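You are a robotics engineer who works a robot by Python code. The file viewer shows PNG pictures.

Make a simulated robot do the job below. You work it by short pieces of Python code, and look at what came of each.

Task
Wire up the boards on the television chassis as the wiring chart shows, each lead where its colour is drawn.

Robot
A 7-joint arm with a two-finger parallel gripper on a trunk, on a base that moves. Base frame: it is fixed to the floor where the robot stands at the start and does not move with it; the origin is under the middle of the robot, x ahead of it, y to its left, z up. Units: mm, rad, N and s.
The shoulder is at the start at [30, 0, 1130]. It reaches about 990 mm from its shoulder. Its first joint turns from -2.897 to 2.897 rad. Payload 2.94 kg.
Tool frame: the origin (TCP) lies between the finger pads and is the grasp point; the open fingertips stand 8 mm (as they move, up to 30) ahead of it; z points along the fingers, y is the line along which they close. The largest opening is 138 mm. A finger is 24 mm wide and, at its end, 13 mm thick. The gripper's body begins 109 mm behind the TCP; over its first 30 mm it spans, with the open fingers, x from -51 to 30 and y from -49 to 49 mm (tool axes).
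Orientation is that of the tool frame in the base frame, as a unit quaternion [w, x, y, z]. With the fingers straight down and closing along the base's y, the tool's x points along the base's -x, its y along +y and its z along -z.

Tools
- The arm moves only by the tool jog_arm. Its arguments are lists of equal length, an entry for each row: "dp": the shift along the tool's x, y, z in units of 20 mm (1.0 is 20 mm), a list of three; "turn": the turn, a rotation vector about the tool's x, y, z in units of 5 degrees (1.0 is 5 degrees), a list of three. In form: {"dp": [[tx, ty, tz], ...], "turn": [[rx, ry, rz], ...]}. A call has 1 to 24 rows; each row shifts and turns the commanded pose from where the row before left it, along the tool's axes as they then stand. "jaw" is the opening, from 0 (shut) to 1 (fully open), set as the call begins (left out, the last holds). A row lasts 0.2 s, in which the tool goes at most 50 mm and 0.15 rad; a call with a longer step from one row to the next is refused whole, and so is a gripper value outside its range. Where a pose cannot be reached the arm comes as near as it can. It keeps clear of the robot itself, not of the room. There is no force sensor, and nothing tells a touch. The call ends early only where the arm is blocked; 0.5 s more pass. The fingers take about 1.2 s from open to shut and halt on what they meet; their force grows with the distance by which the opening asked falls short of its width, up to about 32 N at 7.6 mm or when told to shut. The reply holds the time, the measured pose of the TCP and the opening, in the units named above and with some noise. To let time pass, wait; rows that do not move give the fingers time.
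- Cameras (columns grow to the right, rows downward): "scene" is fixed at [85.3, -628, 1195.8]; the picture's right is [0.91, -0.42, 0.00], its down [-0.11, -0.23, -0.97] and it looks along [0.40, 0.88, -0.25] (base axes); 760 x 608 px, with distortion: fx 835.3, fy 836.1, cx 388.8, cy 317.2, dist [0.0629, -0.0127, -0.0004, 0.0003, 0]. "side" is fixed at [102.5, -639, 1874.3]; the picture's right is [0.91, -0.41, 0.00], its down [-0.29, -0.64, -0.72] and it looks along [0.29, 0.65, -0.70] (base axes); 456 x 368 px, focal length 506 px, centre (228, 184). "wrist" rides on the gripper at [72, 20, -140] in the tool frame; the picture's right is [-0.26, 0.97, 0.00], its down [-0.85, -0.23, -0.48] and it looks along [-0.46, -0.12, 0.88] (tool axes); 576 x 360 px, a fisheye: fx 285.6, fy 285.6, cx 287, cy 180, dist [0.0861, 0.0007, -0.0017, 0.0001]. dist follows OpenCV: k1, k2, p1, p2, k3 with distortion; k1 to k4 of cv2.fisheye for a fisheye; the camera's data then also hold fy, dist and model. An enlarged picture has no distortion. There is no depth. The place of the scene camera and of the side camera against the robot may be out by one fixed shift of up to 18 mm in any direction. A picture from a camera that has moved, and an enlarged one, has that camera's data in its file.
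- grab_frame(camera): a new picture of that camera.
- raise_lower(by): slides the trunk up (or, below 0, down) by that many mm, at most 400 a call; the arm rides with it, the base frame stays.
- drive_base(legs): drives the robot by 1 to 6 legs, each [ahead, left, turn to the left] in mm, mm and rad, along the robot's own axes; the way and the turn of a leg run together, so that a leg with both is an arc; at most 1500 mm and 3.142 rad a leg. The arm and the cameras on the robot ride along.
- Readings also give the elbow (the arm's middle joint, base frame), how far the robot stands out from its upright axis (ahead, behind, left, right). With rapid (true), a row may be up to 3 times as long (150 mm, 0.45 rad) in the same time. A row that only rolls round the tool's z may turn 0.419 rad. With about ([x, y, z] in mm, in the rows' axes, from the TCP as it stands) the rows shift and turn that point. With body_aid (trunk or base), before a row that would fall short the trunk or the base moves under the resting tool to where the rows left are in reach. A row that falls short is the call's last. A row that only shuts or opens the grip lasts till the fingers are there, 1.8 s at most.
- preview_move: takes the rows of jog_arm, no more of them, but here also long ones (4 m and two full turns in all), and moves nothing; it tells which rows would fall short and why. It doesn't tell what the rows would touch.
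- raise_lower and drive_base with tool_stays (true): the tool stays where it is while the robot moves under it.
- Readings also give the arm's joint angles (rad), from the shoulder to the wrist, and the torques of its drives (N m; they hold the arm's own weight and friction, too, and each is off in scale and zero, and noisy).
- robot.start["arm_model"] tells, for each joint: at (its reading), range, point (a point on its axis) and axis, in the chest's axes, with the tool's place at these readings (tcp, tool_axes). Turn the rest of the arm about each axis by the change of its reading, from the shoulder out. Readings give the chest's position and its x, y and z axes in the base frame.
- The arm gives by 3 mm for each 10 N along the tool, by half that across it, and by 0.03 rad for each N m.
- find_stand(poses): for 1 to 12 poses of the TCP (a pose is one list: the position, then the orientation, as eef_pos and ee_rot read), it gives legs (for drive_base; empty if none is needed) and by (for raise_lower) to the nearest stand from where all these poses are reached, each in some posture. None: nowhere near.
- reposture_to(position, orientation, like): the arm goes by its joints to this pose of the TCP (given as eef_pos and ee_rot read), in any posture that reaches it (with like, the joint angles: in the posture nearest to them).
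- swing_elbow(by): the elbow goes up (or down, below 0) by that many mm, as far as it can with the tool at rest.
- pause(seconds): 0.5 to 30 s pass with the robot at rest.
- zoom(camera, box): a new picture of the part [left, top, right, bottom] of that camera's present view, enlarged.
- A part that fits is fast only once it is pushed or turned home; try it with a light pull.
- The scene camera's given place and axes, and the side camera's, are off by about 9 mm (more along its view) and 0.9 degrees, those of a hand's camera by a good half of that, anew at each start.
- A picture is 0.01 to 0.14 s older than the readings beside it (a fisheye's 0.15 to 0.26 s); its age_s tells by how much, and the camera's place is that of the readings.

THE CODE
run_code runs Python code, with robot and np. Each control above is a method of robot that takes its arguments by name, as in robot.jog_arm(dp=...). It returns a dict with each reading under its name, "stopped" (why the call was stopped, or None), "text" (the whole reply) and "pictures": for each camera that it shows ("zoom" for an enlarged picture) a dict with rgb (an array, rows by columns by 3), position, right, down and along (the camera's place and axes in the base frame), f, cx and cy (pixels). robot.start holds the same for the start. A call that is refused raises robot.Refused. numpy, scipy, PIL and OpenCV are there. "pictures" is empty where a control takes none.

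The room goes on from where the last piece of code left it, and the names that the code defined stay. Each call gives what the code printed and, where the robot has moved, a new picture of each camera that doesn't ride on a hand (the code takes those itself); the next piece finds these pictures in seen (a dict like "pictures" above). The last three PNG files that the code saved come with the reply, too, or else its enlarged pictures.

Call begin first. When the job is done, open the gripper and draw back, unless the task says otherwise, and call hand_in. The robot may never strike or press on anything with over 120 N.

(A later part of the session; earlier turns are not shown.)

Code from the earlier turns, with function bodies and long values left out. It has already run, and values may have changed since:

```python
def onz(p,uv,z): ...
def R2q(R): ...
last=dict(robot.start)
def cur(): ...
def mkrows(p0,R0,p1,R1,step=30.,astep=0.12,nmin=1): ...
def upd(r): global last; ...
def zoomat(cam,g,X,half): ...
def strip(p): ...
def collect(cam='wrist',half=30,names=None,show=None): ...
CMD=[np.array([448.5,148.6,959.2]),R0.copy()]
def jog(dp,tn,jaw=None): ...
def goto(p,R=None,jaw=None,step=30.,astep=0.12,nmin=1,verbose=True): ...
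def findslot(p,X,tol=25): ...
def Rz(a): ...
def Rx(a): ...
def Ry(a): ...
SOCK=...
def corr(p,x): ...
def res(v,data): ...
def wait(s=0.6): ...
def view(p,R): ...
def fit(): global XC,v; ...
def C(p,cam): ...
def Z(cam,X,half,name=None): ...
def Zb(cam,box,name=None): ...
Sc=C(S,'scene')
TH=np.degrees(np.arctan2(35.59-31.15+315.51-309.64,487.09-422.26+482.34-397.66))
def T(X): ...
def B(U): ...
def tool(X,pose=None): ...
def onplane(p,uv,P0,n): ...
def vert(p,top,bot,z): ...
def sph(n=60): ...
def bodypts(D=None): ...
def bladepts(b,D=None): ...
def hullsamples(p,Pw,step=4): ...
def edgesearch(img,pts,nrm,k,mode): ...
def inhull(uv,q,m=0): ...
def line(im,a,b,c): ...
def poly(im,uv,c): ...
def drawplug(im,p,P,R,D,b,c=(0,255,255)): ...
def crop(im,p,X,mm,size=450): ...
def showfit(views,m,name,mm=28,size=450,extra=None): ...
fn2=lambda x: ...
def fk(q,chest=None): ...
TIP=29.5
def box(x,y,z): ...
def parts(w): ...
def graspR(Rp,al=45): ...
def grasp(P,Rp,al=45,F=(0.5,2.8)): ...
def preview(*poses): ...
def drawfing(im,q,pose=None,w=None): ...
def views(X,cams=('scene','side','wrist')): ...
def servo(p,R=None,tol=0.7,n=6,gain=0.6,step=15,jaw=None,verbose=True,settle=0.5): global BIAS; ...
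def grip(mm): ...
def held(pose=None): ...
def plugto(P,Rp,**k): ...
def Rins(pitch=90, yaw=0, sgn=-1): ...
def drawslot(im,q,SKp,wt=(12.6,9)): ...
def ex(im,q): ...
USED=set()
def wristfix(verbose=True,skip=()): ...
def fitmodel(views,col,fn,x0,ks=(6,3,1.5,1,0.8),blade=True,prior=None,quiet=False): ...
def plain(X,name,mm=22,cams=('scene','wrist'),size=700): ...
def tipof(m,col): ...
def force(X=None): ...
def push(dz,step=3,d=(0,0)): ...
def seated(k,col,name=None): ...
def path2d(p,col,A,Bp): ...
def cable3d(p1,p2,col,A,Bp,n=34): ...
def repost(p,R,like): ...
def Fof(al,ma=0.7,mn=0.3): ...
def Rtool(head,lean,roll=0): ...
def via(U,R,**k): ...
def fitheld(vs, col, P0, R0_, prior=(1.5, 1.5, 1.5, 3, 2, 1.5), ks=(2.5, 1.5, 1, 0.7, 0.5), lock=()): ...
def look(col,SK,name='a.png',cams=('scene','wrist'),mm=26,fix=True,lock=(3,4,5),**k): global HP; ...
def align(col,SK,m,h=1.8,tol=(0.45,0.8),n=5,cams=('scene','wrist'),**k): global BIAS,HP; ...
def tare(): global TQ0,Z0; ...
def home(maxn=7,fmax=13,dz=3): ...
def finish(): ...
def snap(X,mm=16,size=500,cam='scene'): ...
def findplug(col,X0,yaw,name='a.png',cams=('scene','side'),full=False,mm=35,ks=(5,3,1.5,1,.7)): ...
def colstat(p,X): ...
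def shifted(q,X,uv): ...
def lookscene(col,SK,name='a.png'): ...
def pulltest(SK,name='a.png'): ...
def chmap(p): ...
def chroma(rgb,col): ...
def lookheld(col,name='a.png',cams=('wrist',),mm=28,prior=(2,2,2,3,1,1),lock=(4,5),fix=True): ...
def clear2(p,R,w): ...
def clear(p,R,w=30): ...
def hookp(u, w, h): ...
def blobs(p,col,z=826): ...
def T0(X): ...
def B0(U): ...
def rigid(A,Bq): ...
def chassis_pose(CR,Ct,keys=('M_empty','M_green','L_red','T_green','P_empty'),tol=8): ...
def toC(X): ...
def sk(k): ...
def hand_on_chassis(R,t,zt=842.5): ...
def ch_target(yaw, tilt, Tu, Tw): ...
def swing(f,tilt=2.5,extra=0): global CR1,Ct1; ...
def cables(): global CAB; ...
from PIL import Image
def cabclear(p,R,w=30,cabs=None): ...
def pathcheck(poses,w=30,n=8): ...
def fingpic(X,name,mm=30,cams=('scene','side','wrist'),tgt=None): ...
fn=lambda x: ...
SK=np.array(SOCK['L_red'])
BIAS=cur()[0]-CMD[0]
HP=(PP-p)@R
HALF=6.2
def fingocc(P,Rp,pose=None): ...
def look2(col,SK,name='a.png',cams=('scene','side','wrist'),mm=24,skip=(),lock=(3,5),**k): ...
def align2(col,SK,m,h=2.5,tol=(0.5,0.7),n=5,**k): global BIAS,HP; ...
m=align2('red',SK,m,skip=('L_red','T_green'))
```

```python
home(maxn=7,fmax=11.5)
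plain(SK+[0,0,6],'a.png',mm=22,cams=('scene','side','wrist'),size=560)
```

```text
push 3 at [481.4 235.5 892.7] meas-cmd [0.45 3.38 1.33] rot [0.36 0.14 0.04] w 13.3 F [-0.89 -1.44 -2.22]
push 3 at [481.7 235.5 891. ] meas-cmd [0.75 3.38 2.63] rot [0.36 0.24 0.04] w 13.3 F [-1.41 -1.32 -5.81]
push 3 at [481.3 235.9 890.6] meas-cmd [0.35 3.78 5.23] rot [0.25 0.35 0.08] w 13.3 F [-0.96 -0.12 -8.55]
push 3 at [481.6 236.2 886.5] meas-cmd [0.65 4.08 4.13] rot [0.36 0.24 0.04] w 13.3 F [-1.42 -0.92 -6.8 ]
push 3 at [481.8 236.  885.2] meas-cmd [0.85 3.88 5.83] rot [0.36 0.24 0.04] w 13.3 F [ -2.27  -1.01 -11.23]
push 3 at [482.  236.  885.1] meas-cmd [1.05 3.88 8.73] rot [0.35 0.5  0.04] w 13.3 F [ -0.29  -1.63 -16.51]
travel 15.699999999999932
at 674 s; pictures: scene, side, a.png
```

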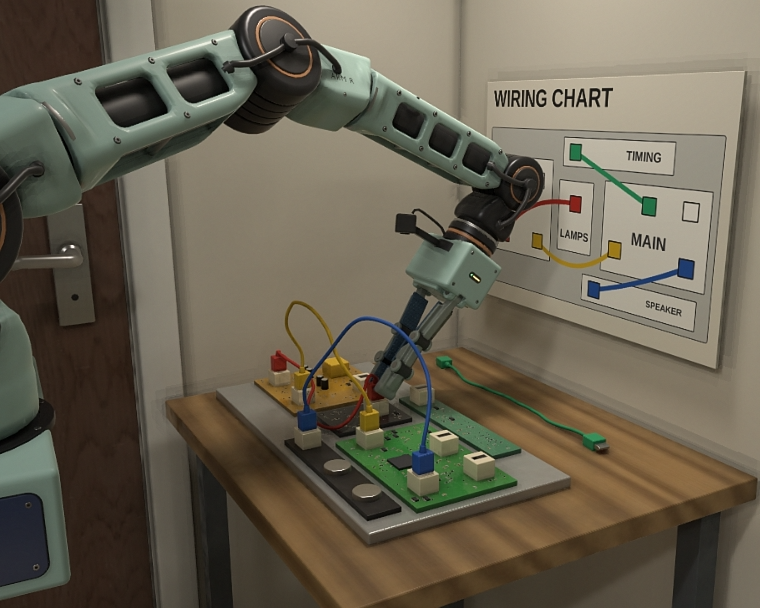

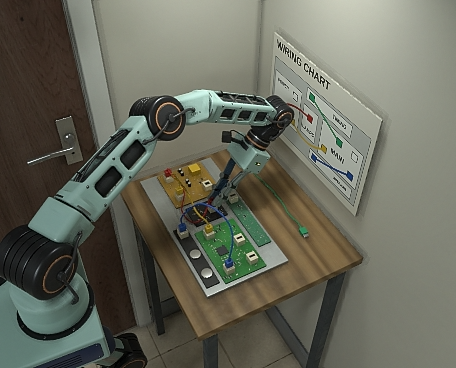

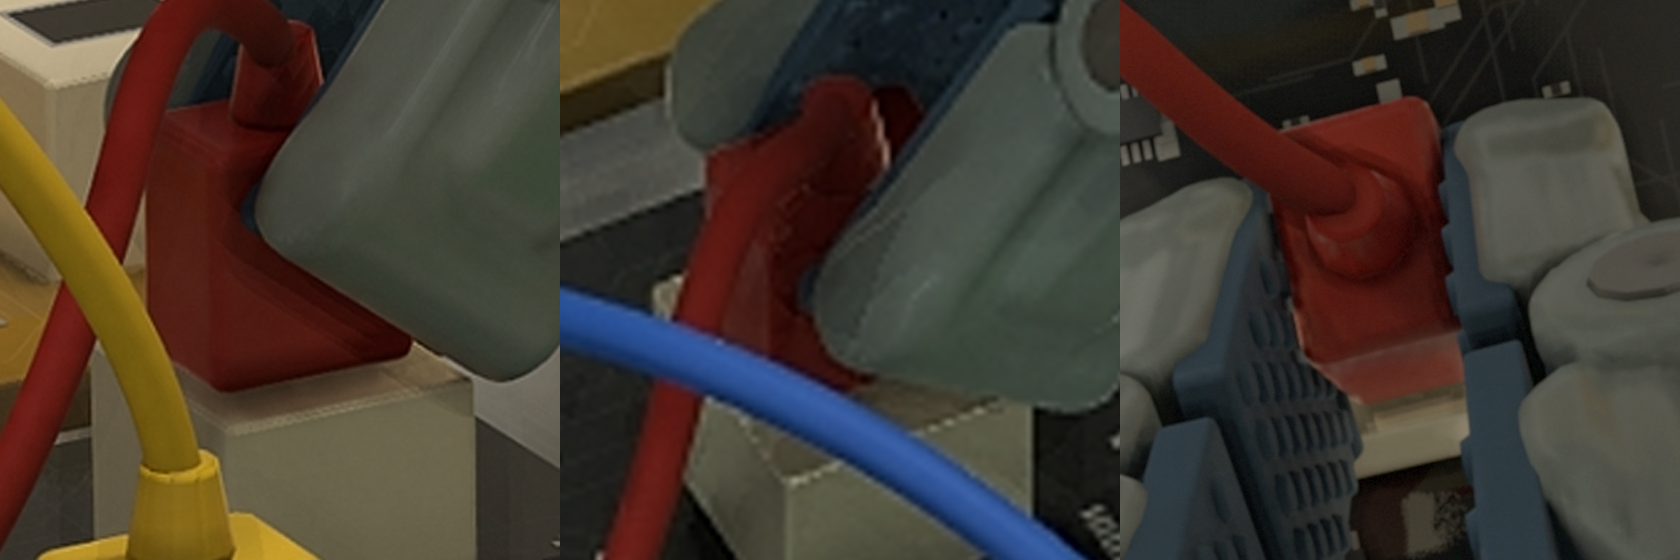

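```python
pulltest(SK)
```

```text
push -8.727836145334436 at [481.8 236.  885.3] meas-cmd [0.85 3.88 0.2 ] rot [ 0.32  0.24 -0.07] w 13.3 F [ 0.61 -2.09 -1.96]
push -2.2 at [481.7 236.  885.3] meas-cmd [ 0.75  3.88 -2.  ] rot [0.36 0.14 0.04] w 13.3 F [ 0.57 -1.96  1.25]
push 6.5 at [481.7 236.  885.3] meas-cmd [0.75 3.88 4.5 ] rot [0.36 0.24 0.04] w 13.3 F [-1.53 -1.68 -6.8 ]
push -4 at [481.8 236.1 885.2] meas-cmd [0.85 3.98 0.4 ] rot [0.17 0.35 0.22] w 13.3 F [ 1.56 -1.22 -2.  ]
at 679 s; pictures: scene, side, a.png
```

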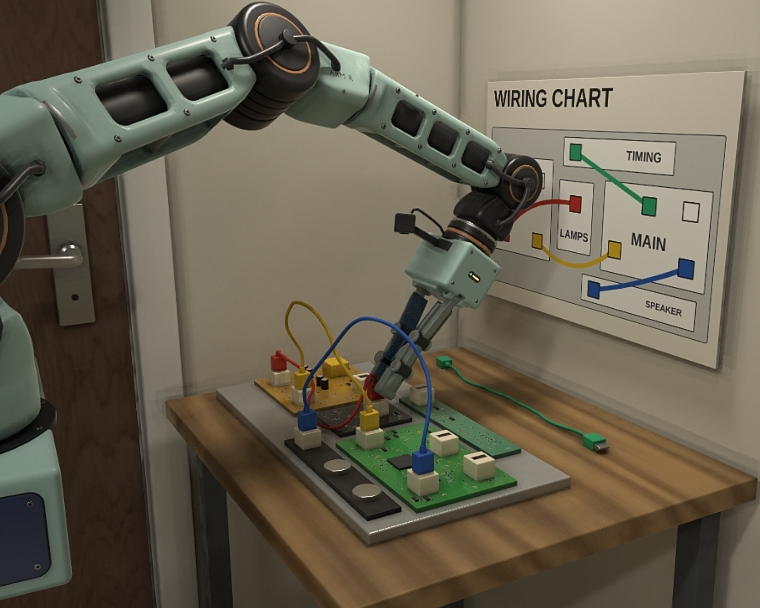

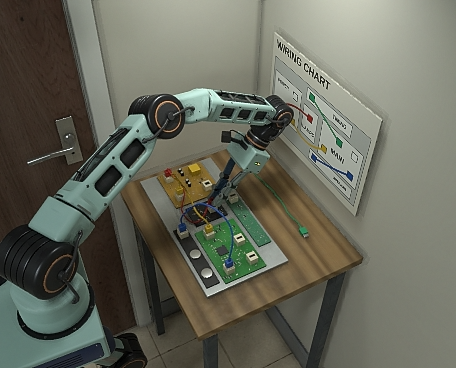

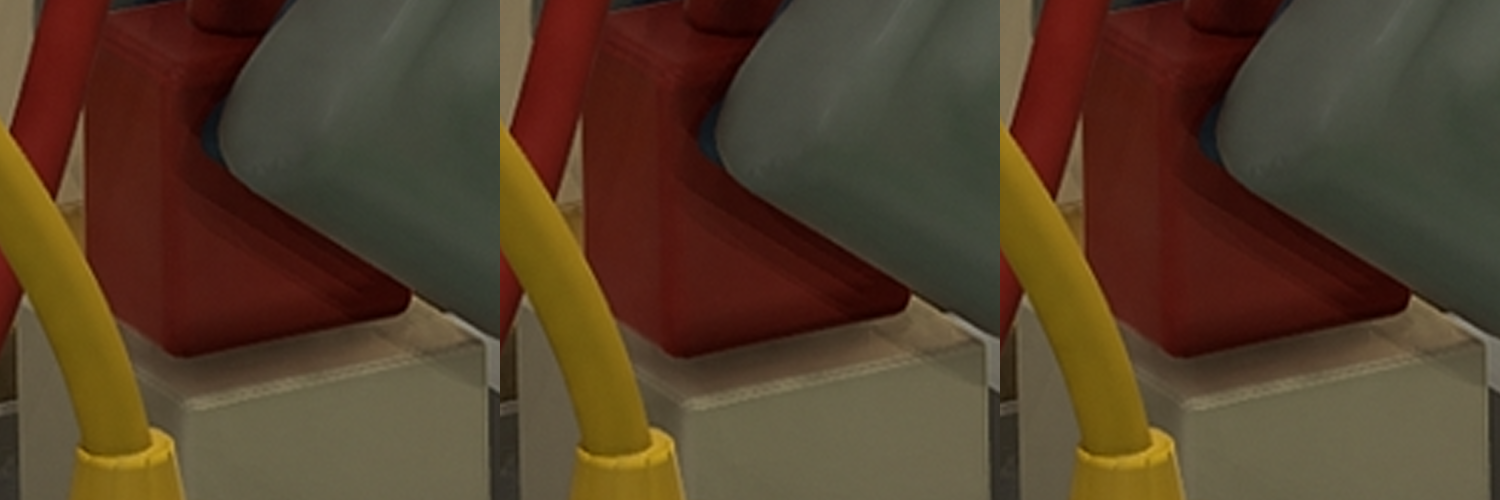

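```python
push(-4.2); i1=snap(SK+[0,0,4]); push(9.5); i2=snap(SK+[0,0,4]); push(-5.3)
grip(25); i3=snap(SK+[0,0,4])
Image.fromarray(np.hstack([i1,i2,i3])).save('a.png'); fingpic(SK+[0,0,16],'b.png',mm=34)
```

```text
push -4.2 at [481.7 236.  885.4] meas-cmd [ 0.75  3.88 -3.6 ] rot [ 0.37 -0.01  0.04] w 13.3 F [ 0.75 -2.87  3.79]
push 9.5 at [481.9 236.  885.2] meas-cmd [0.95 3.88 5.7 ] rot [0.35 0.35 0.04] w 13.3 F [ -1.31  -2.41 -11.96]
push -5.3 at [481.7 235.9 885.3] meas-cmd [0.75 3.78 0.5 ] rot [0.47 0.1  0.  ] w 13.3 F [-1.34 -3.45 -3.89]
grip 24.7 [480.9 233.7 885.4]
at 685 s; pictures: scene, side, a.png, b.png
```

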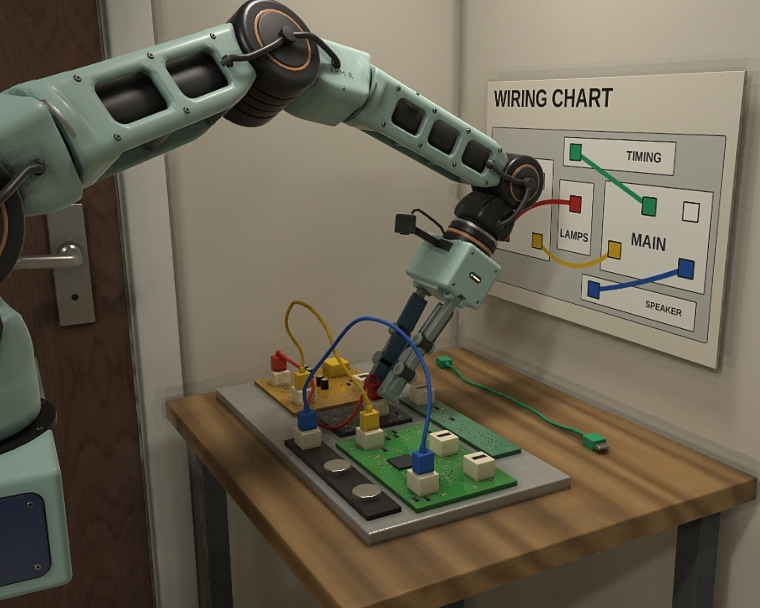

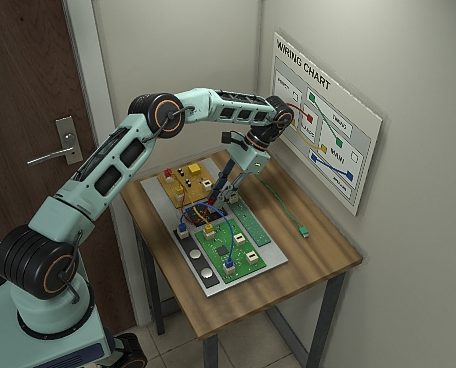

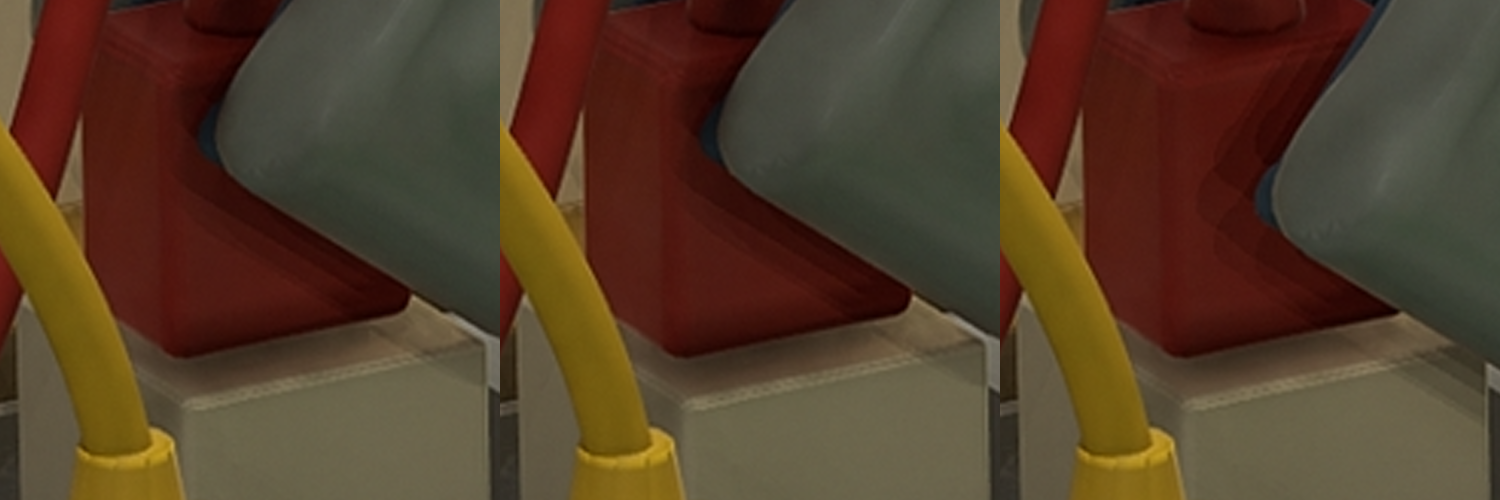

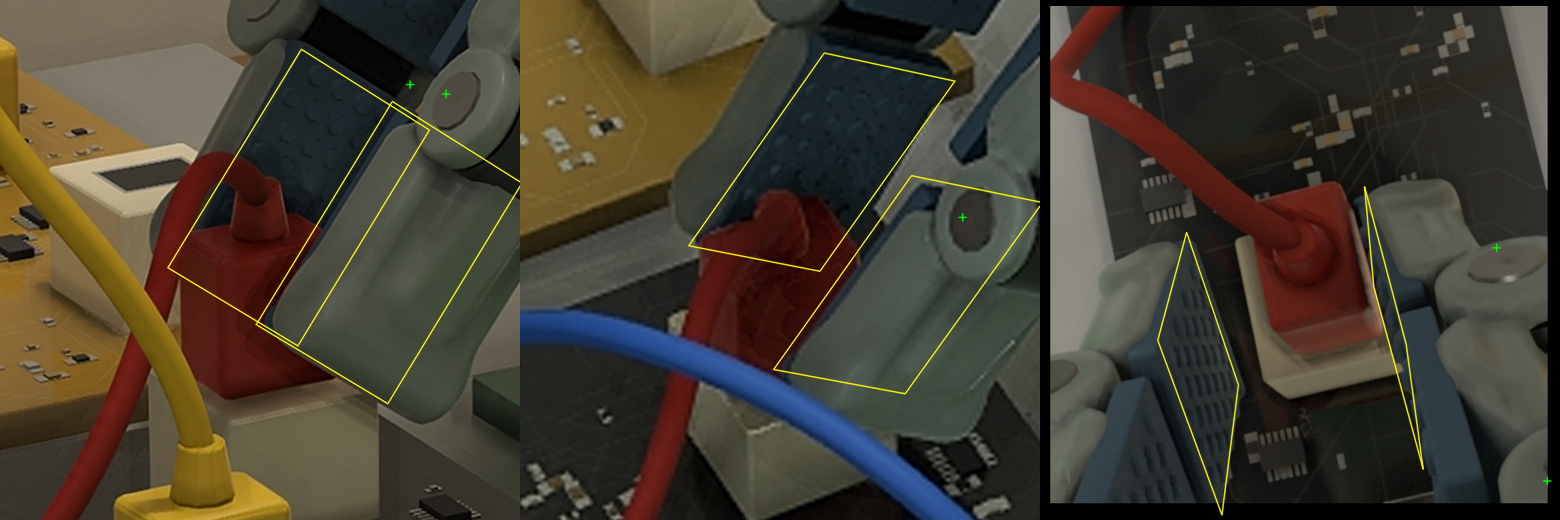

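```python
tip0=CMD[0]+TIP*CMD[1][:,2]
R1=Rtool(180,30,0); R2=Rtool(180,0,0)
W=[(tip0+B([24,0,24])-TIP*R1[:,2],R1),(B([560,202,1060]),R2)]; pathcheck(W,25); preview(*W)
goto(*W[0],step=8,astep=0.04); wait(0.5); fingpic(SK+[0,0,25],'a.png',mm=45)
goto(*W[1],step=20); wait(0.7)
for k,c in(('L_red','red'),('P_red','red')): print(k,seated(k,c))
Zb('scene',[250,290,450,450],'b.png');
```

```text
leg to [517. 198. 911.] walls/height [ 23. 179.  34.] {'yel': ('fl', 59), 'blue': ('fl', 100)}
leg to [ 560.  202. 1060.] walls/height [ 29. 175.  59.] {'yel': ('fl', 75), 'blue': ('fl', 112)}
every row is in reach
at [503.  237.9 911.7] err [1.1  4.34 0.91] rot err deg [ 0.19  0.28 -0.08] w 24.7 t 685.9 q [-0.64  1.12 -0.56  0.99  0.58  1.69  0.06]
at [ 545.4  241.  1058.7] err [ 0.62  0.95 -1.3 ] rot err deg [-0.11 -0.12 -0.16] w 24.7 t 688.6 q [-0.9   0.7  -0.78  1.32  0.49  1.31  0.06]
fit [-0.03  0.71 -0.38] n [91, 27] med 0.142
L_red [-0.03  0.71 -0.38]
fit [ 0.55  0.57 -0.1 ] n [77, 24] med 0.068
P_red [ 0.55  0.57 -0.1 ]
at 689 s; pictures: scene, side, a.png, b.png
```

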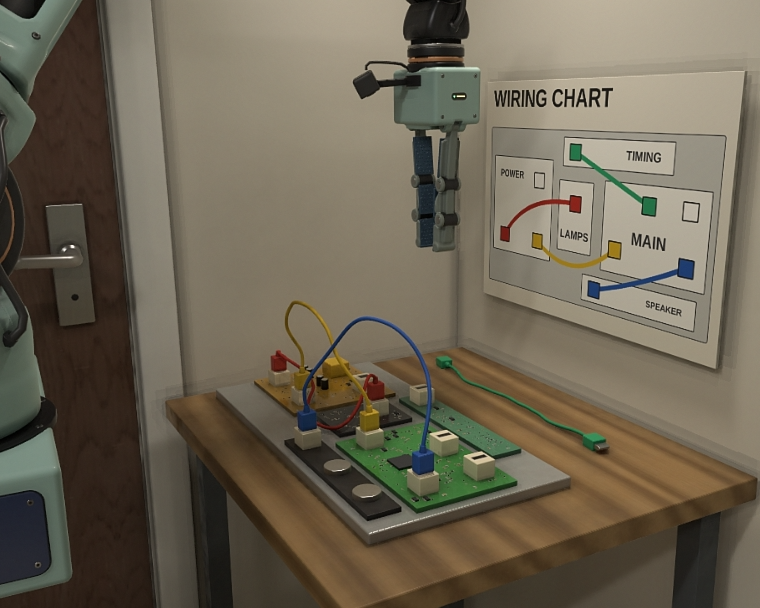

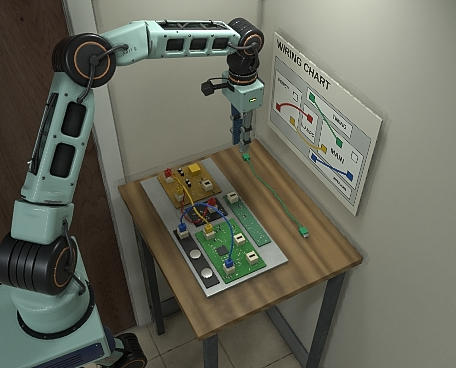

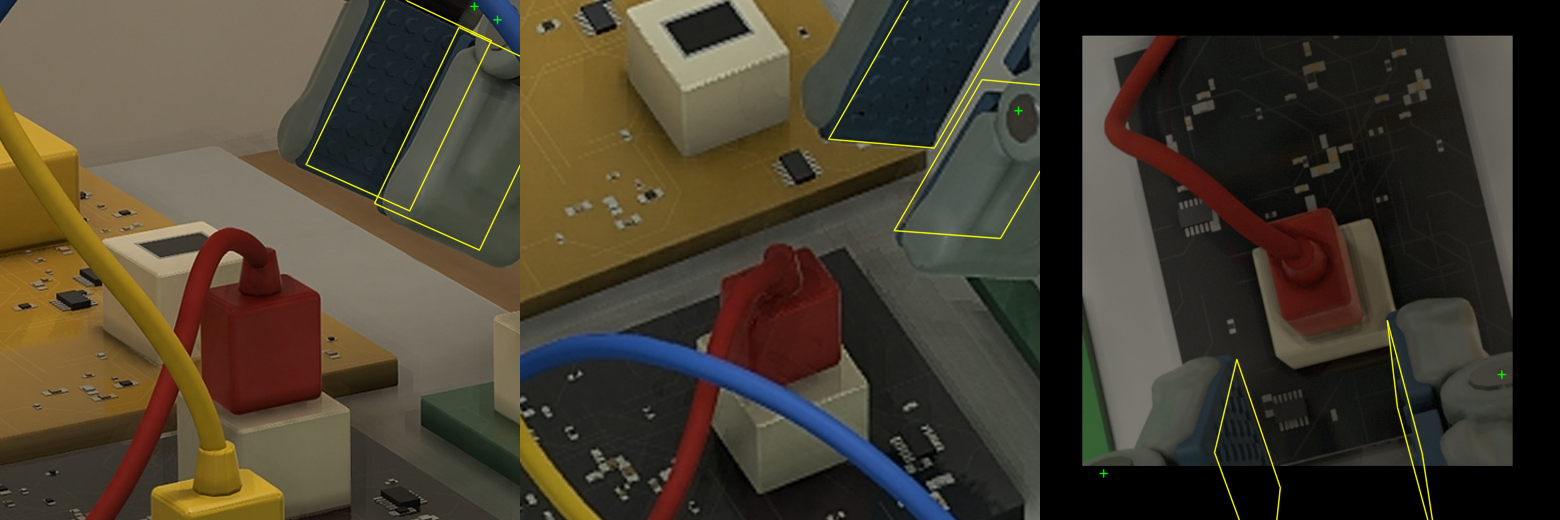

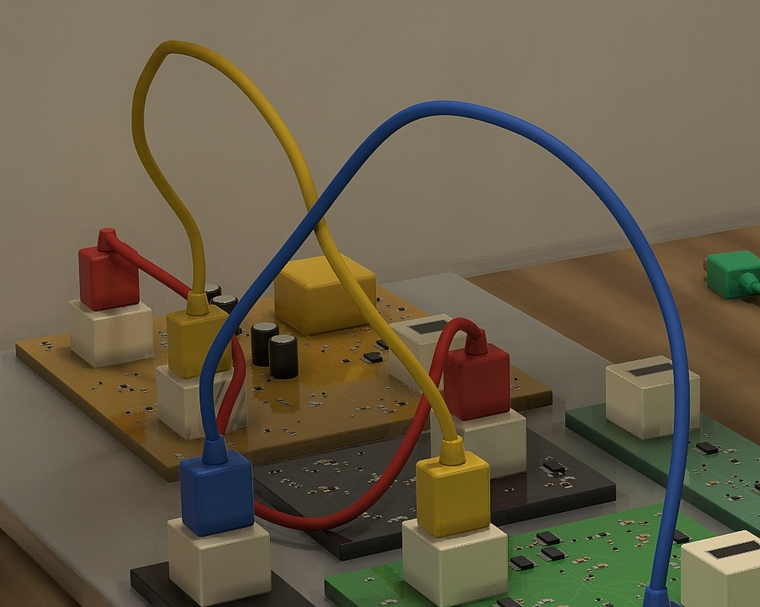

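```python
HALF=8.6
goto(B([560,170,1090]),Rtool(180,0,0)); wait(0.7)
Gf=findplug('green',onz(Sc,[[444,362]],826)[0],TH+85,'a.png',cams=('scene','side','wrist'))
Gn=findplug('green',onz(Sc,[[595,441]],826)[0],TH-100,'b.png',cams=('scene','side','wrist'))
sA=Zb('scene',[420,330,640,506]); sB=Zb('side',[220,135,330,245])
cg=cable3d(sA,sB,'green',Gf[0]-Gf[1][:,0]*17,Gn[0]-Gn[1][:,0]*17,n=14); print(T(cg).round())
```

```text
at [ 548.7  209.4 1090.2] err [1.72 1.28 0.2 ] rot err deg [ 0.    0.   -0.05] w 24.7 t 690.2 q [-0.87  0.65 -0.79  1.31  0.45  1.37  0.02]
fit [646.12 402.59 825.08  82.25] n [71, 32, 58] med 0.144
table frame [672.29 357.19 825.08] yaw 78.3101542256763
fit [656.34  72.66 825.42 -96.78] n [85, 34, 32] med 0.159
table frame [659.79  27.34 825.42] yaw -100.72651521171593
len 294.3557234389557
[[668. 337. 826.]
 [666. 314. 825.]
 [660. 292. 823.]
 [660. 270. 822.]
 [664. 248. 822.]
 [666. 225. 822.]
 [669. 203. 822.]
 [668. 180. 823.]
 [668. 158. 823.]
 [667. 135. 822.]
 [662. 113. 823.]
 [661.  90. 824.]
 [662.  68. 826.]
 [663.  46. 826.]]
at 691 s; pictures: scene, side, a.png, b.png
```

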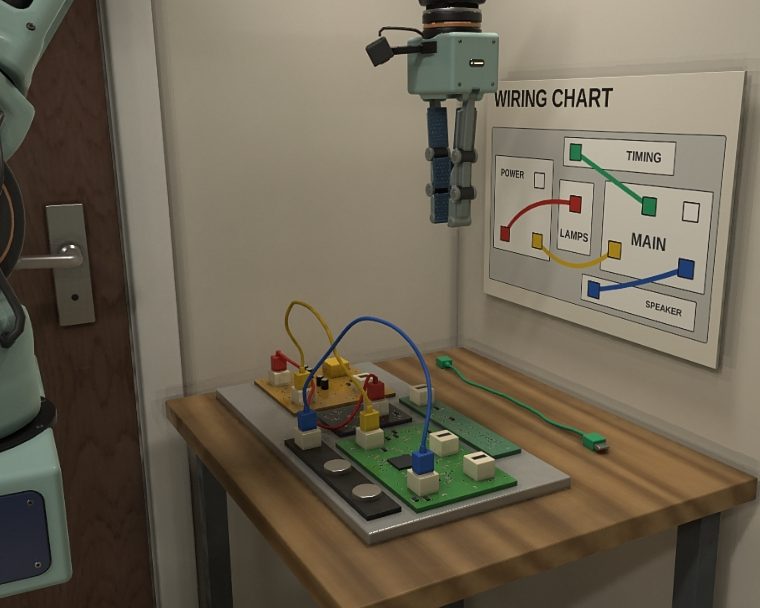

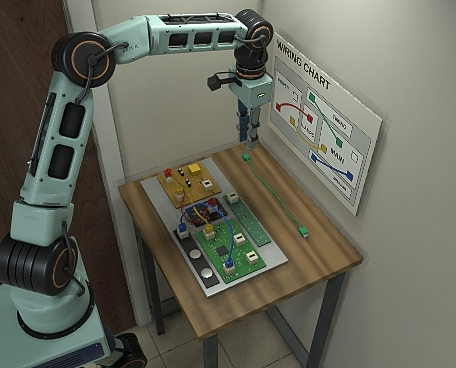

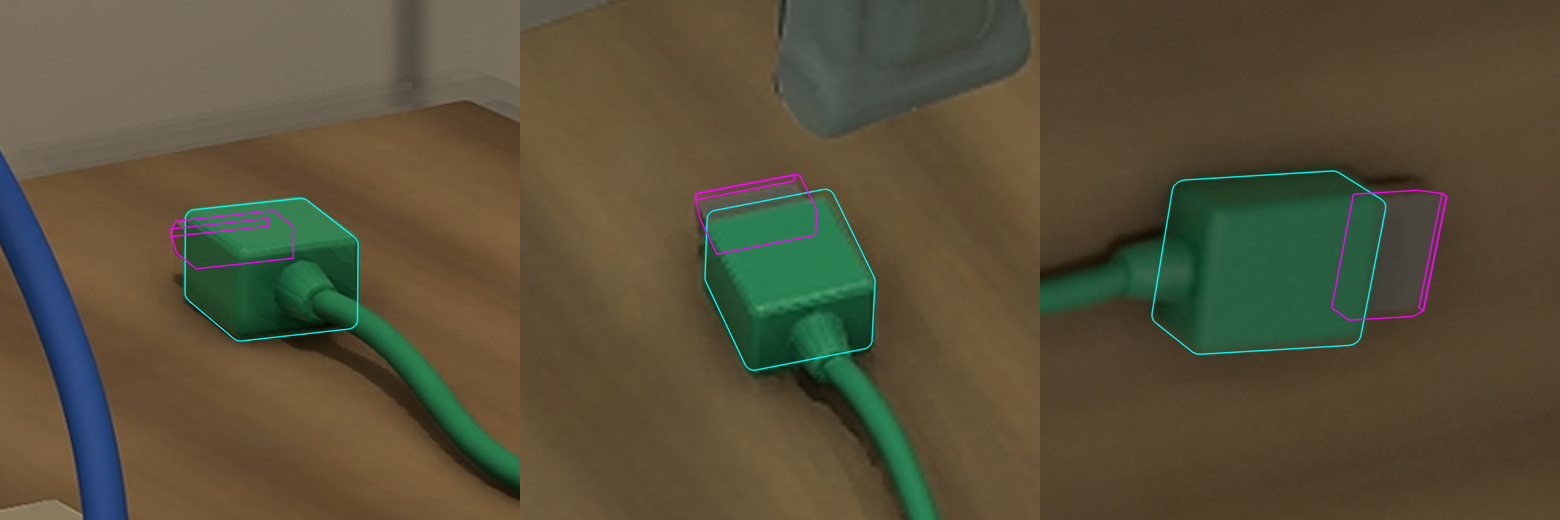

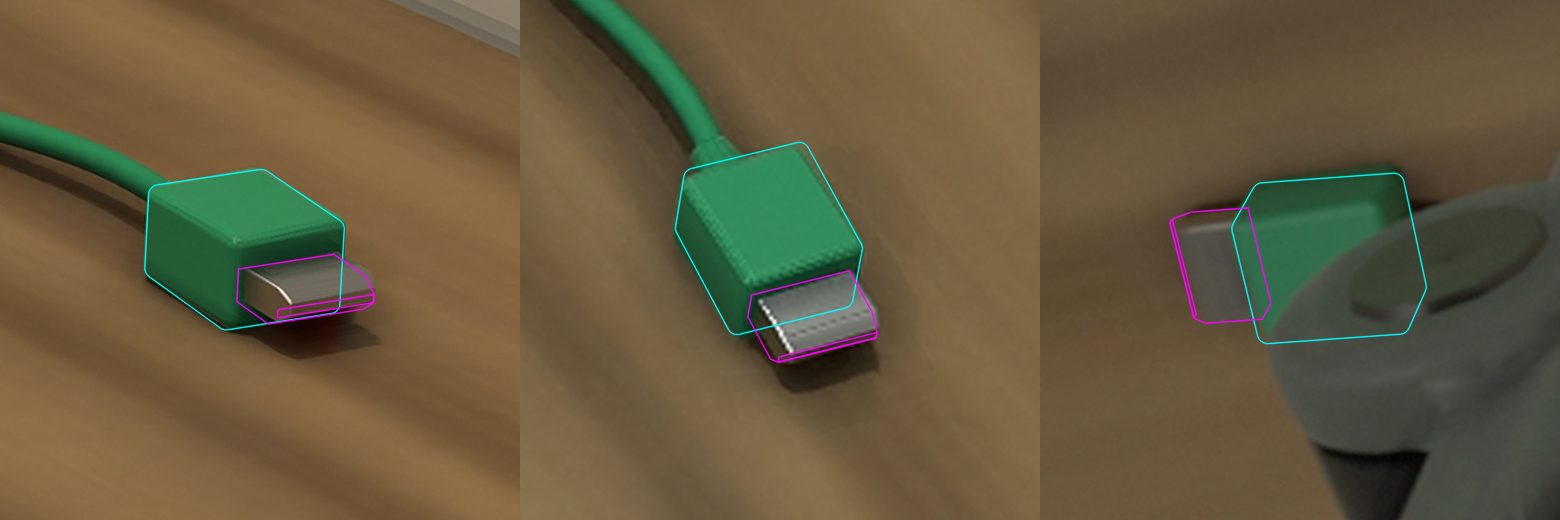

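```python
PP,Rp=Gf; PP=PP.copy(); PP[2]=826.0; AL=45
pg,Rg=grasp(PP,Rp,AL,Fof(AL)); HP=(PP-pg)@Rg; HR=Rg.T@Rp
SK=np.array(SOCK['T_green']); Ri=Rins(90)@HR.T; print(np.abs(Ri-Rtool(90,45,-180)).max())
CAB['red']=B(np.array([[417,362,882],[436,300,860],[425,250,845],[405,205,836],[440,180,842],[465,192,880],[477,202,884]],float))
pi=SK+[0,0,10]-Ri@HP
Ra=Rtool(80,0,0)
W=[(B([620,230,1050]),Ra),(pg-Rg[:,2]*25+[0,0,25],Rg),(pg,Rg)]
R1,R2,R3=Rtool(88,45,-60),Rtool(90,45,-120),Rtool(90,45,-179.9)
W2=[(B([640,320,880])-Rtool(85,45,0)@HP,Rtool(85,45,0)),(B([630,300,890])-R1@HP,R1),(B([615,280,895])-R2@HP,R2),(B([585,245,895])-R3@HP,R3),(pi+[0,0,20],Ri),(pi,Ri)]
pathcheck(W+W2,28); preview(*(W+W2))
goto(*W[0],jaw=29/138,astep=0.15); goto(W[1][0]-BIAS*0.5,Rg,step=25); wait(0.8); BIAS=cur()[0]-CMD[0]; print(last['elbow'])
fingpic(PP+[0,0,8],'a.png',mm=42,tgt=(pg,Rg))
```

```text
2.220446049250313e-16
leg to [ 620.  230. 1050.] walls/height [ 62. 118. 201.] {'yel': ('fl', 171), 'blue': ('fl', 154), 'red': ('fl', 172)}
leg to [665. 320. 892.] walls/height [45. 87. 43.] {'yel': ('wrist', 188), 'blue': ('wrist', 160), 'red': ('body', 128)}
leg to [668. 337. 849.] walls/height [41. 70.  0.] {'yel': ('wrist', 179), 'blue': ('wrist', 151), 'red': ('body', 120)}
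leg to [638. 300. 903.] walls/height [41. 70.  0.] {'yel': ('body', 177), 'blue': ('wrist', 151), 'red': ('body', 116)}
leg to [627. 279. 913.] walls/height [ 50. 110.  49.] {'yel': ('cam', 170), 'blue': ('wrist', 150), 'red': ('body', 120)}
leg to [613. 257. 916.] walls/height [ 53. 120.  50.] {'yel': ('cam', 118), 'blue': ('cam', 108), 'red': ('cam', 116)}
leg to [585. 222. 915.] walls/height [ 65. 142.  54.] {'yel': ('cam', 113), 'blue': ('cam', 84), 'red': ('fr', 74)}
leg to [544. 184. 906.] walls/height [ 97. 191.  57.] {'yel': ('fr', 91), 'blue': ('cam', 59), 'red': ('fr', 29)}
leg to [544. 184. 886.] walls/height [138. 228.  37.] {'yel': ('fr', 85), 'blue': ('body', 56), 'red': ('fr', 29)}
every row is in reach
at [ 604.7  275.6 1048.8] err [ 1.99  3.49 -1.2 ] rot err deg [0.1  0.4  0.06] w 28.7 t 693.6 q [-0.84  1.   -1.02  0.92  0.81  1.55  1.77]
at [640.  366.7 893.4] err [-0.85  3.28  0.64] rot err deg [0.12 0.37 0.26] w 28.7 t 695.7 q [-0.6   1.1  -0.56  1.26  1.53  1.11  1.15]
[311.0, 176.5, 1266.0]
at 696 s; pictures: scene, side, a.png
```

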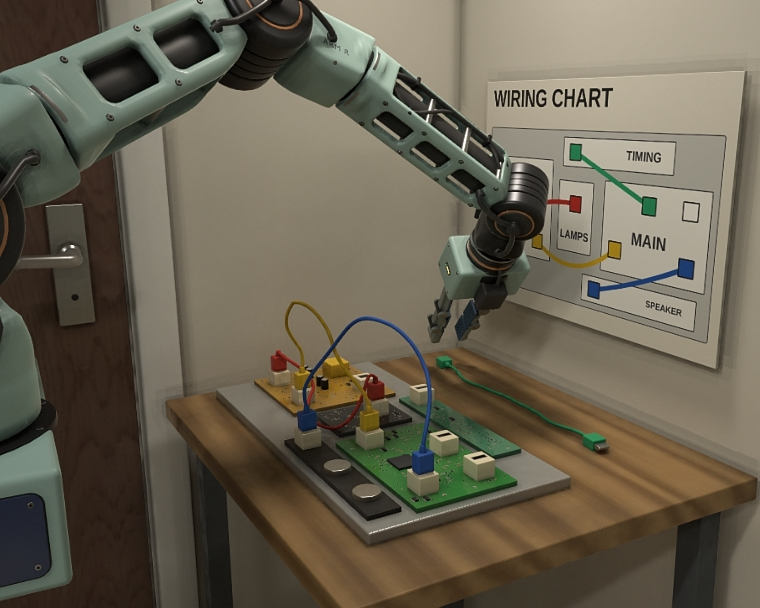

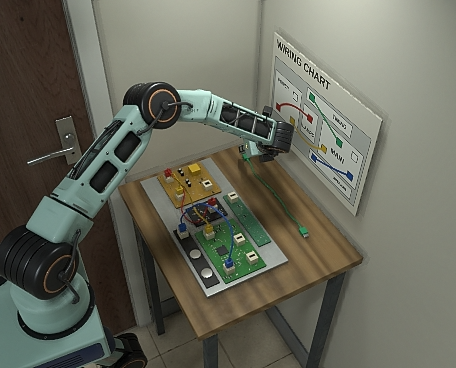

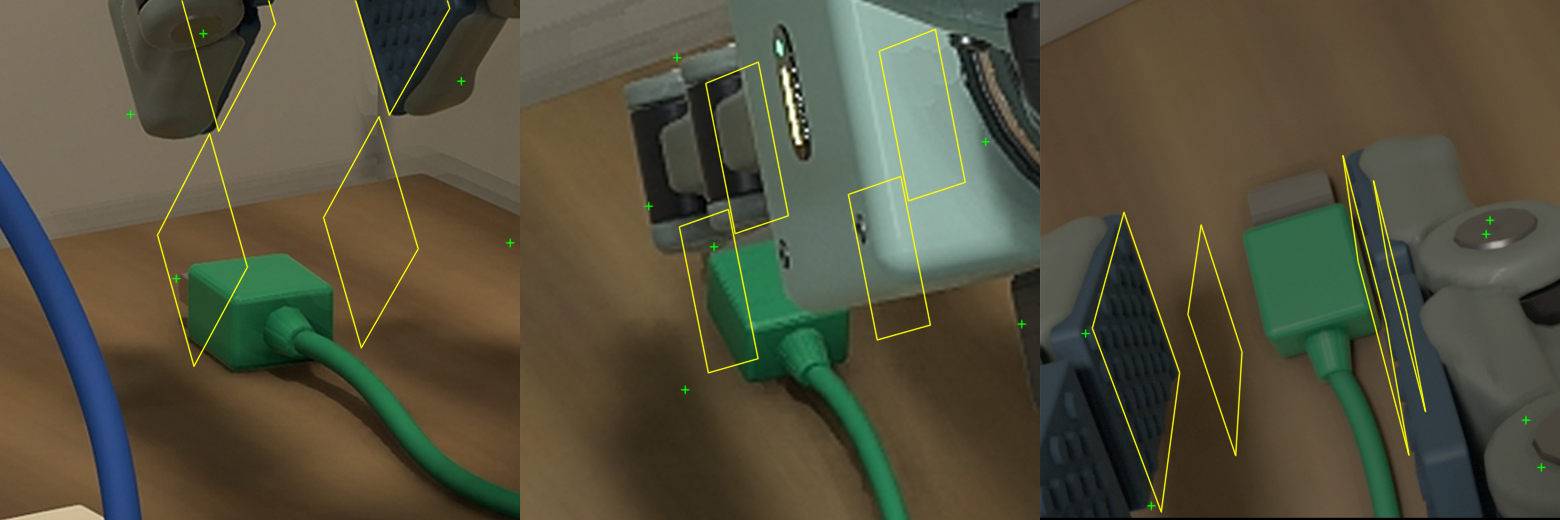

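```python
pg=pg+B([0.8,0,0]); PP=PP+B([0.8,0,0])
goto(pg+[0,0,7]-Rg[:,2]*3-BIAS,Rg,step=12); wait(0.5); BIAS=cur()[0]-CMD[0]
servo(pg,Rg,tol=0.8,step=5,n=4)
fingpic(PP+[0,0,4],'a.png',mm=30,cams=('scene','wrist'))
```

```text
at [646.2 378.6 857. ] err [ 1.07  1.74 -1.18] rot err deg [0.09 0.4  0.19] w 28.7 t 697.6 q [-0.59  1.18 -0.52  1.19  1.55  1.07  1.14]
servo 1 at [644.1 383.2 849.8] err [-0.07  0.76  0.3 ] rot [0.12 0.37 0.26] bias [ 0.77  1.64 -0.88] w 28.7 tq [  1.04 -14.07  -2.6   -6.57   0.33   0.21   0.1 ]
at 699 s; pictures: scene, side, a.png
```

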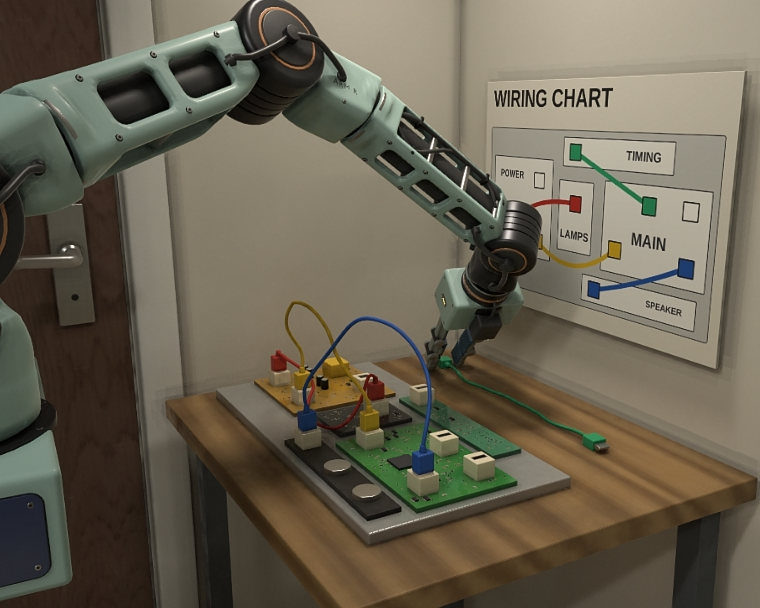

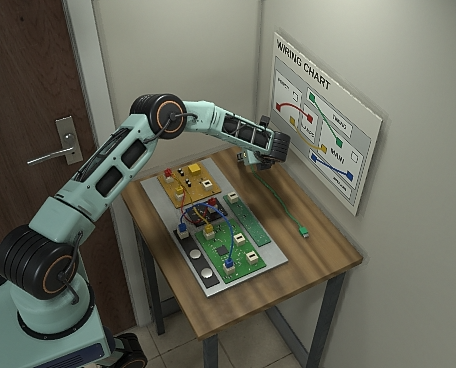

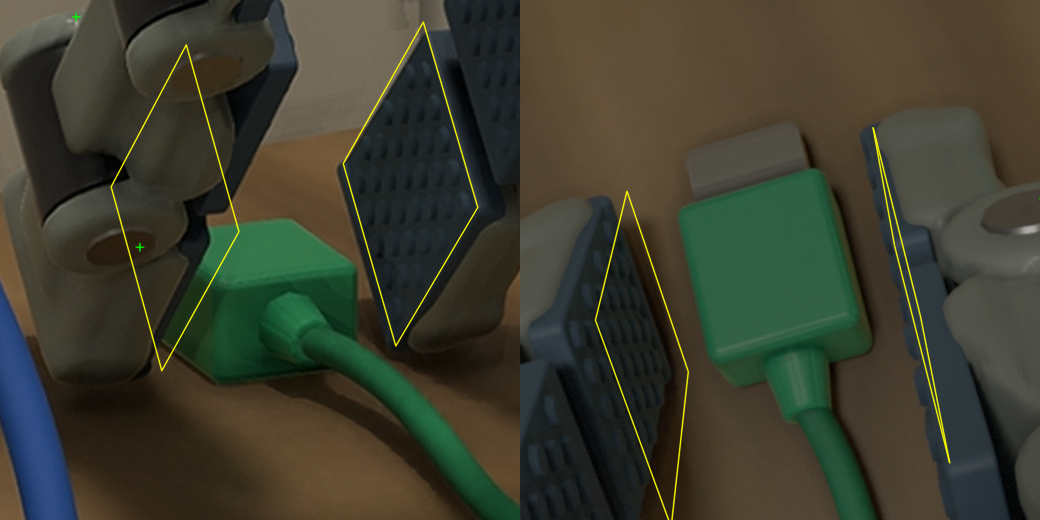

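```python
p,R=cur(); HP=(PP-p)@R; HR=Rg.T@Rp
grip(0); goto(CMD[0]+[0,0,20],step=10)
via([645,335,880],Rtool(85,45,0)); wait(0.8)
m=lookheld('green',cams=('scene','wrist'),fix=False)
```

```text
grip 17.8 [644.1 383.2 849.8]
at [643.4 382.1 869.7] err [ 0.04  1.36 -0.67] rot err deg [0.11 0.22 0.2 ] w 17.8 t 701.6 q [-0.6   1.15 -0.52  1.21  1.53  1.07  1.15]
clear [56 95 55]
at [619.6 361.3 906.9] err [-0.04  2.33  3.08] rot err deg [ 0.    0.06 -0.15] w 17.8 t 702.7 q [-0.59  1.07 -0.55  1.28  1.47  1.18  1.08]
fit [ 0.   -1.97 -0.28  1.57  0.    0.  ] n [25, 0, 59, 45] med 0.083
HP [-4.56  0.47 29.53] rot [-0.    1.57  0.  ]
at 703 s; pictures: scene, side, a.png
```

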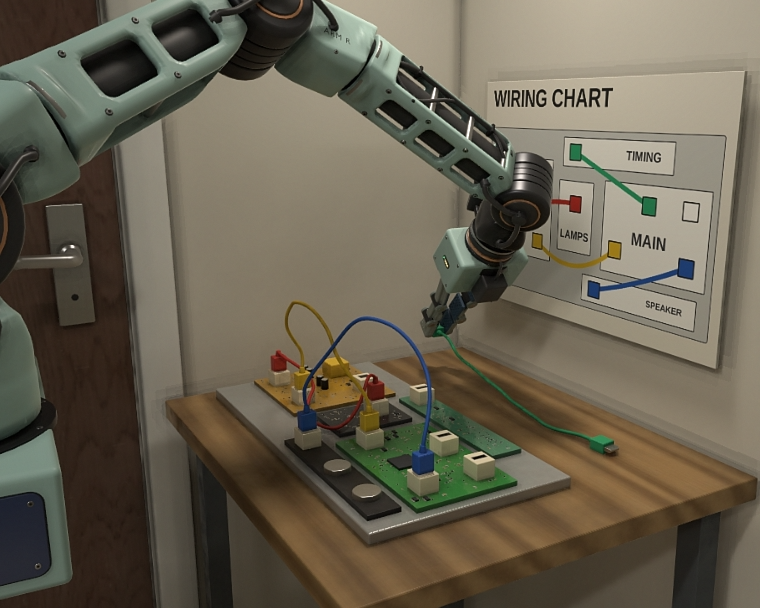

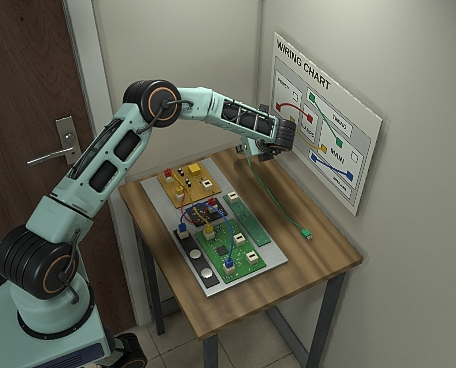

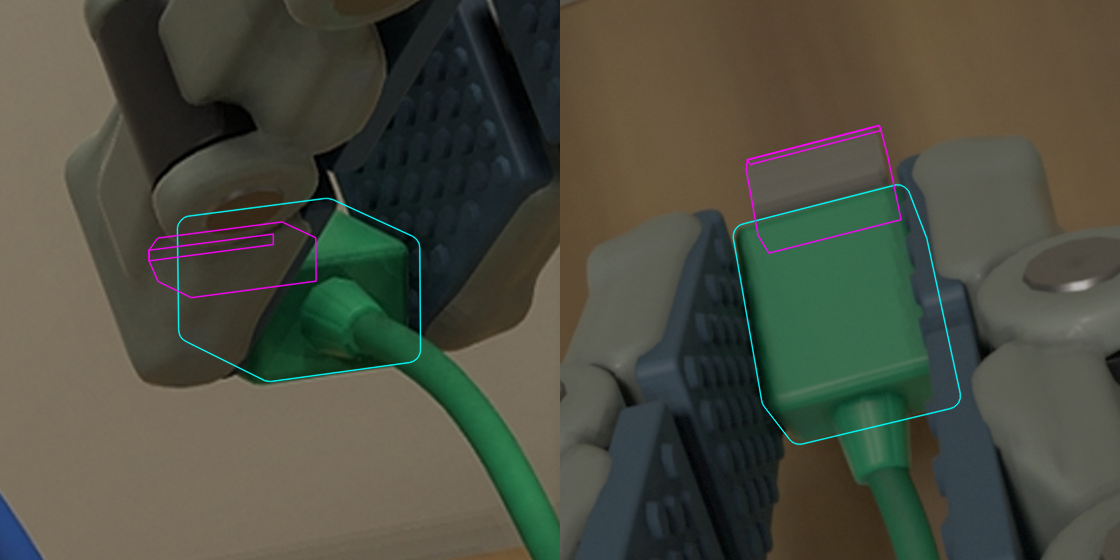

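```python
p,R=cur(); HP=(m[0]-p)@R
Us=[([635,335,890],R1),([622,332,895],R2),([605,325,895],R3)]
pathcheck([(B(U)-R_@HP,R_) for U,R_ in Us],18)
for U,R_ in Us: via(U,R_,astep=0.13)
wait(0.7); print(last['elbow'])
```

```text
leg to [630. 316. 912.] walls/height [47. 86. 51.] {'yel': ('wrist', 173), 'blue': ('wrist', 163), 'red': ('body', 123)}
leg to [618. 309. 914.] walls/height [51. 86. 53.] {'yel': ('cam', 129), 'blue': ('cam', 137), 'red': ('cam', 101)}
leg to [605. 301. 913.] walls/height [60. 93. 55.] {'yel': ('cam', 126), 'blue': ('cam', 123), 'red': ('cam', 91)}
clear [51 86 53]
at [608.  360.4 911.1] err [ 1.07  2.19 -1.11] rot err deg [ 0.02 -0.02  0.24] w 17.8 t 705.7 q [-0.58  1.05 -0.53  1.29  1.43  1.21  0.01]
clear [60 93 55]
at [596.5 352.7 914. ] err [0.95 1.68 0.02] rot err deg [ 0.18 -0.02 -0.07] w 17.8 t 708.0 q [-0.55  1.02 -0.47  1.33  1.37  1.2  -1.08]
clear [ 77 111  63]
at [581.6 345.6 912.5] err [-1.72  3.77 -0.16] rot err deg [0.03 0.11 0.15] w 17.8 t 710.2 q [-0.53  0.97 -0.42  1.4   1.34  1.16 -2.16]
[309.9, 144.1, 1308.2]
at 711 s; pictures: scene, side
```

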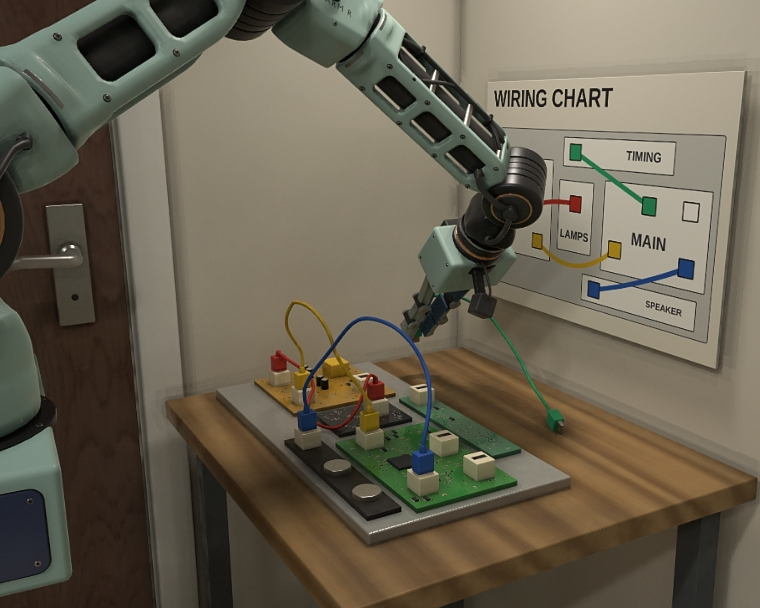

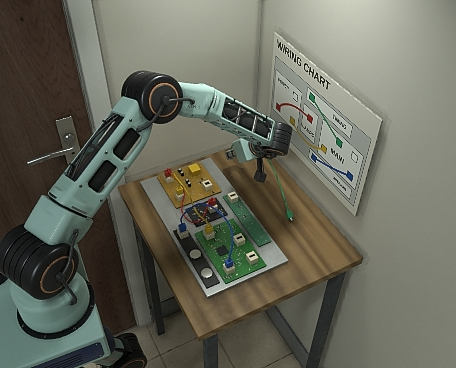

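```python
Zb('scene',[380,250,620,442],'a.png'); Zb('side',[210,120,320,230],'b.png')
Image.fromarray(robot.grab_frame(camera='wrist')['pictures']['wrist']['rgb']).resize((1152,720)).save('c.png')
```

```text
at 711 s; pictures: a.png, b.png, c.png
```

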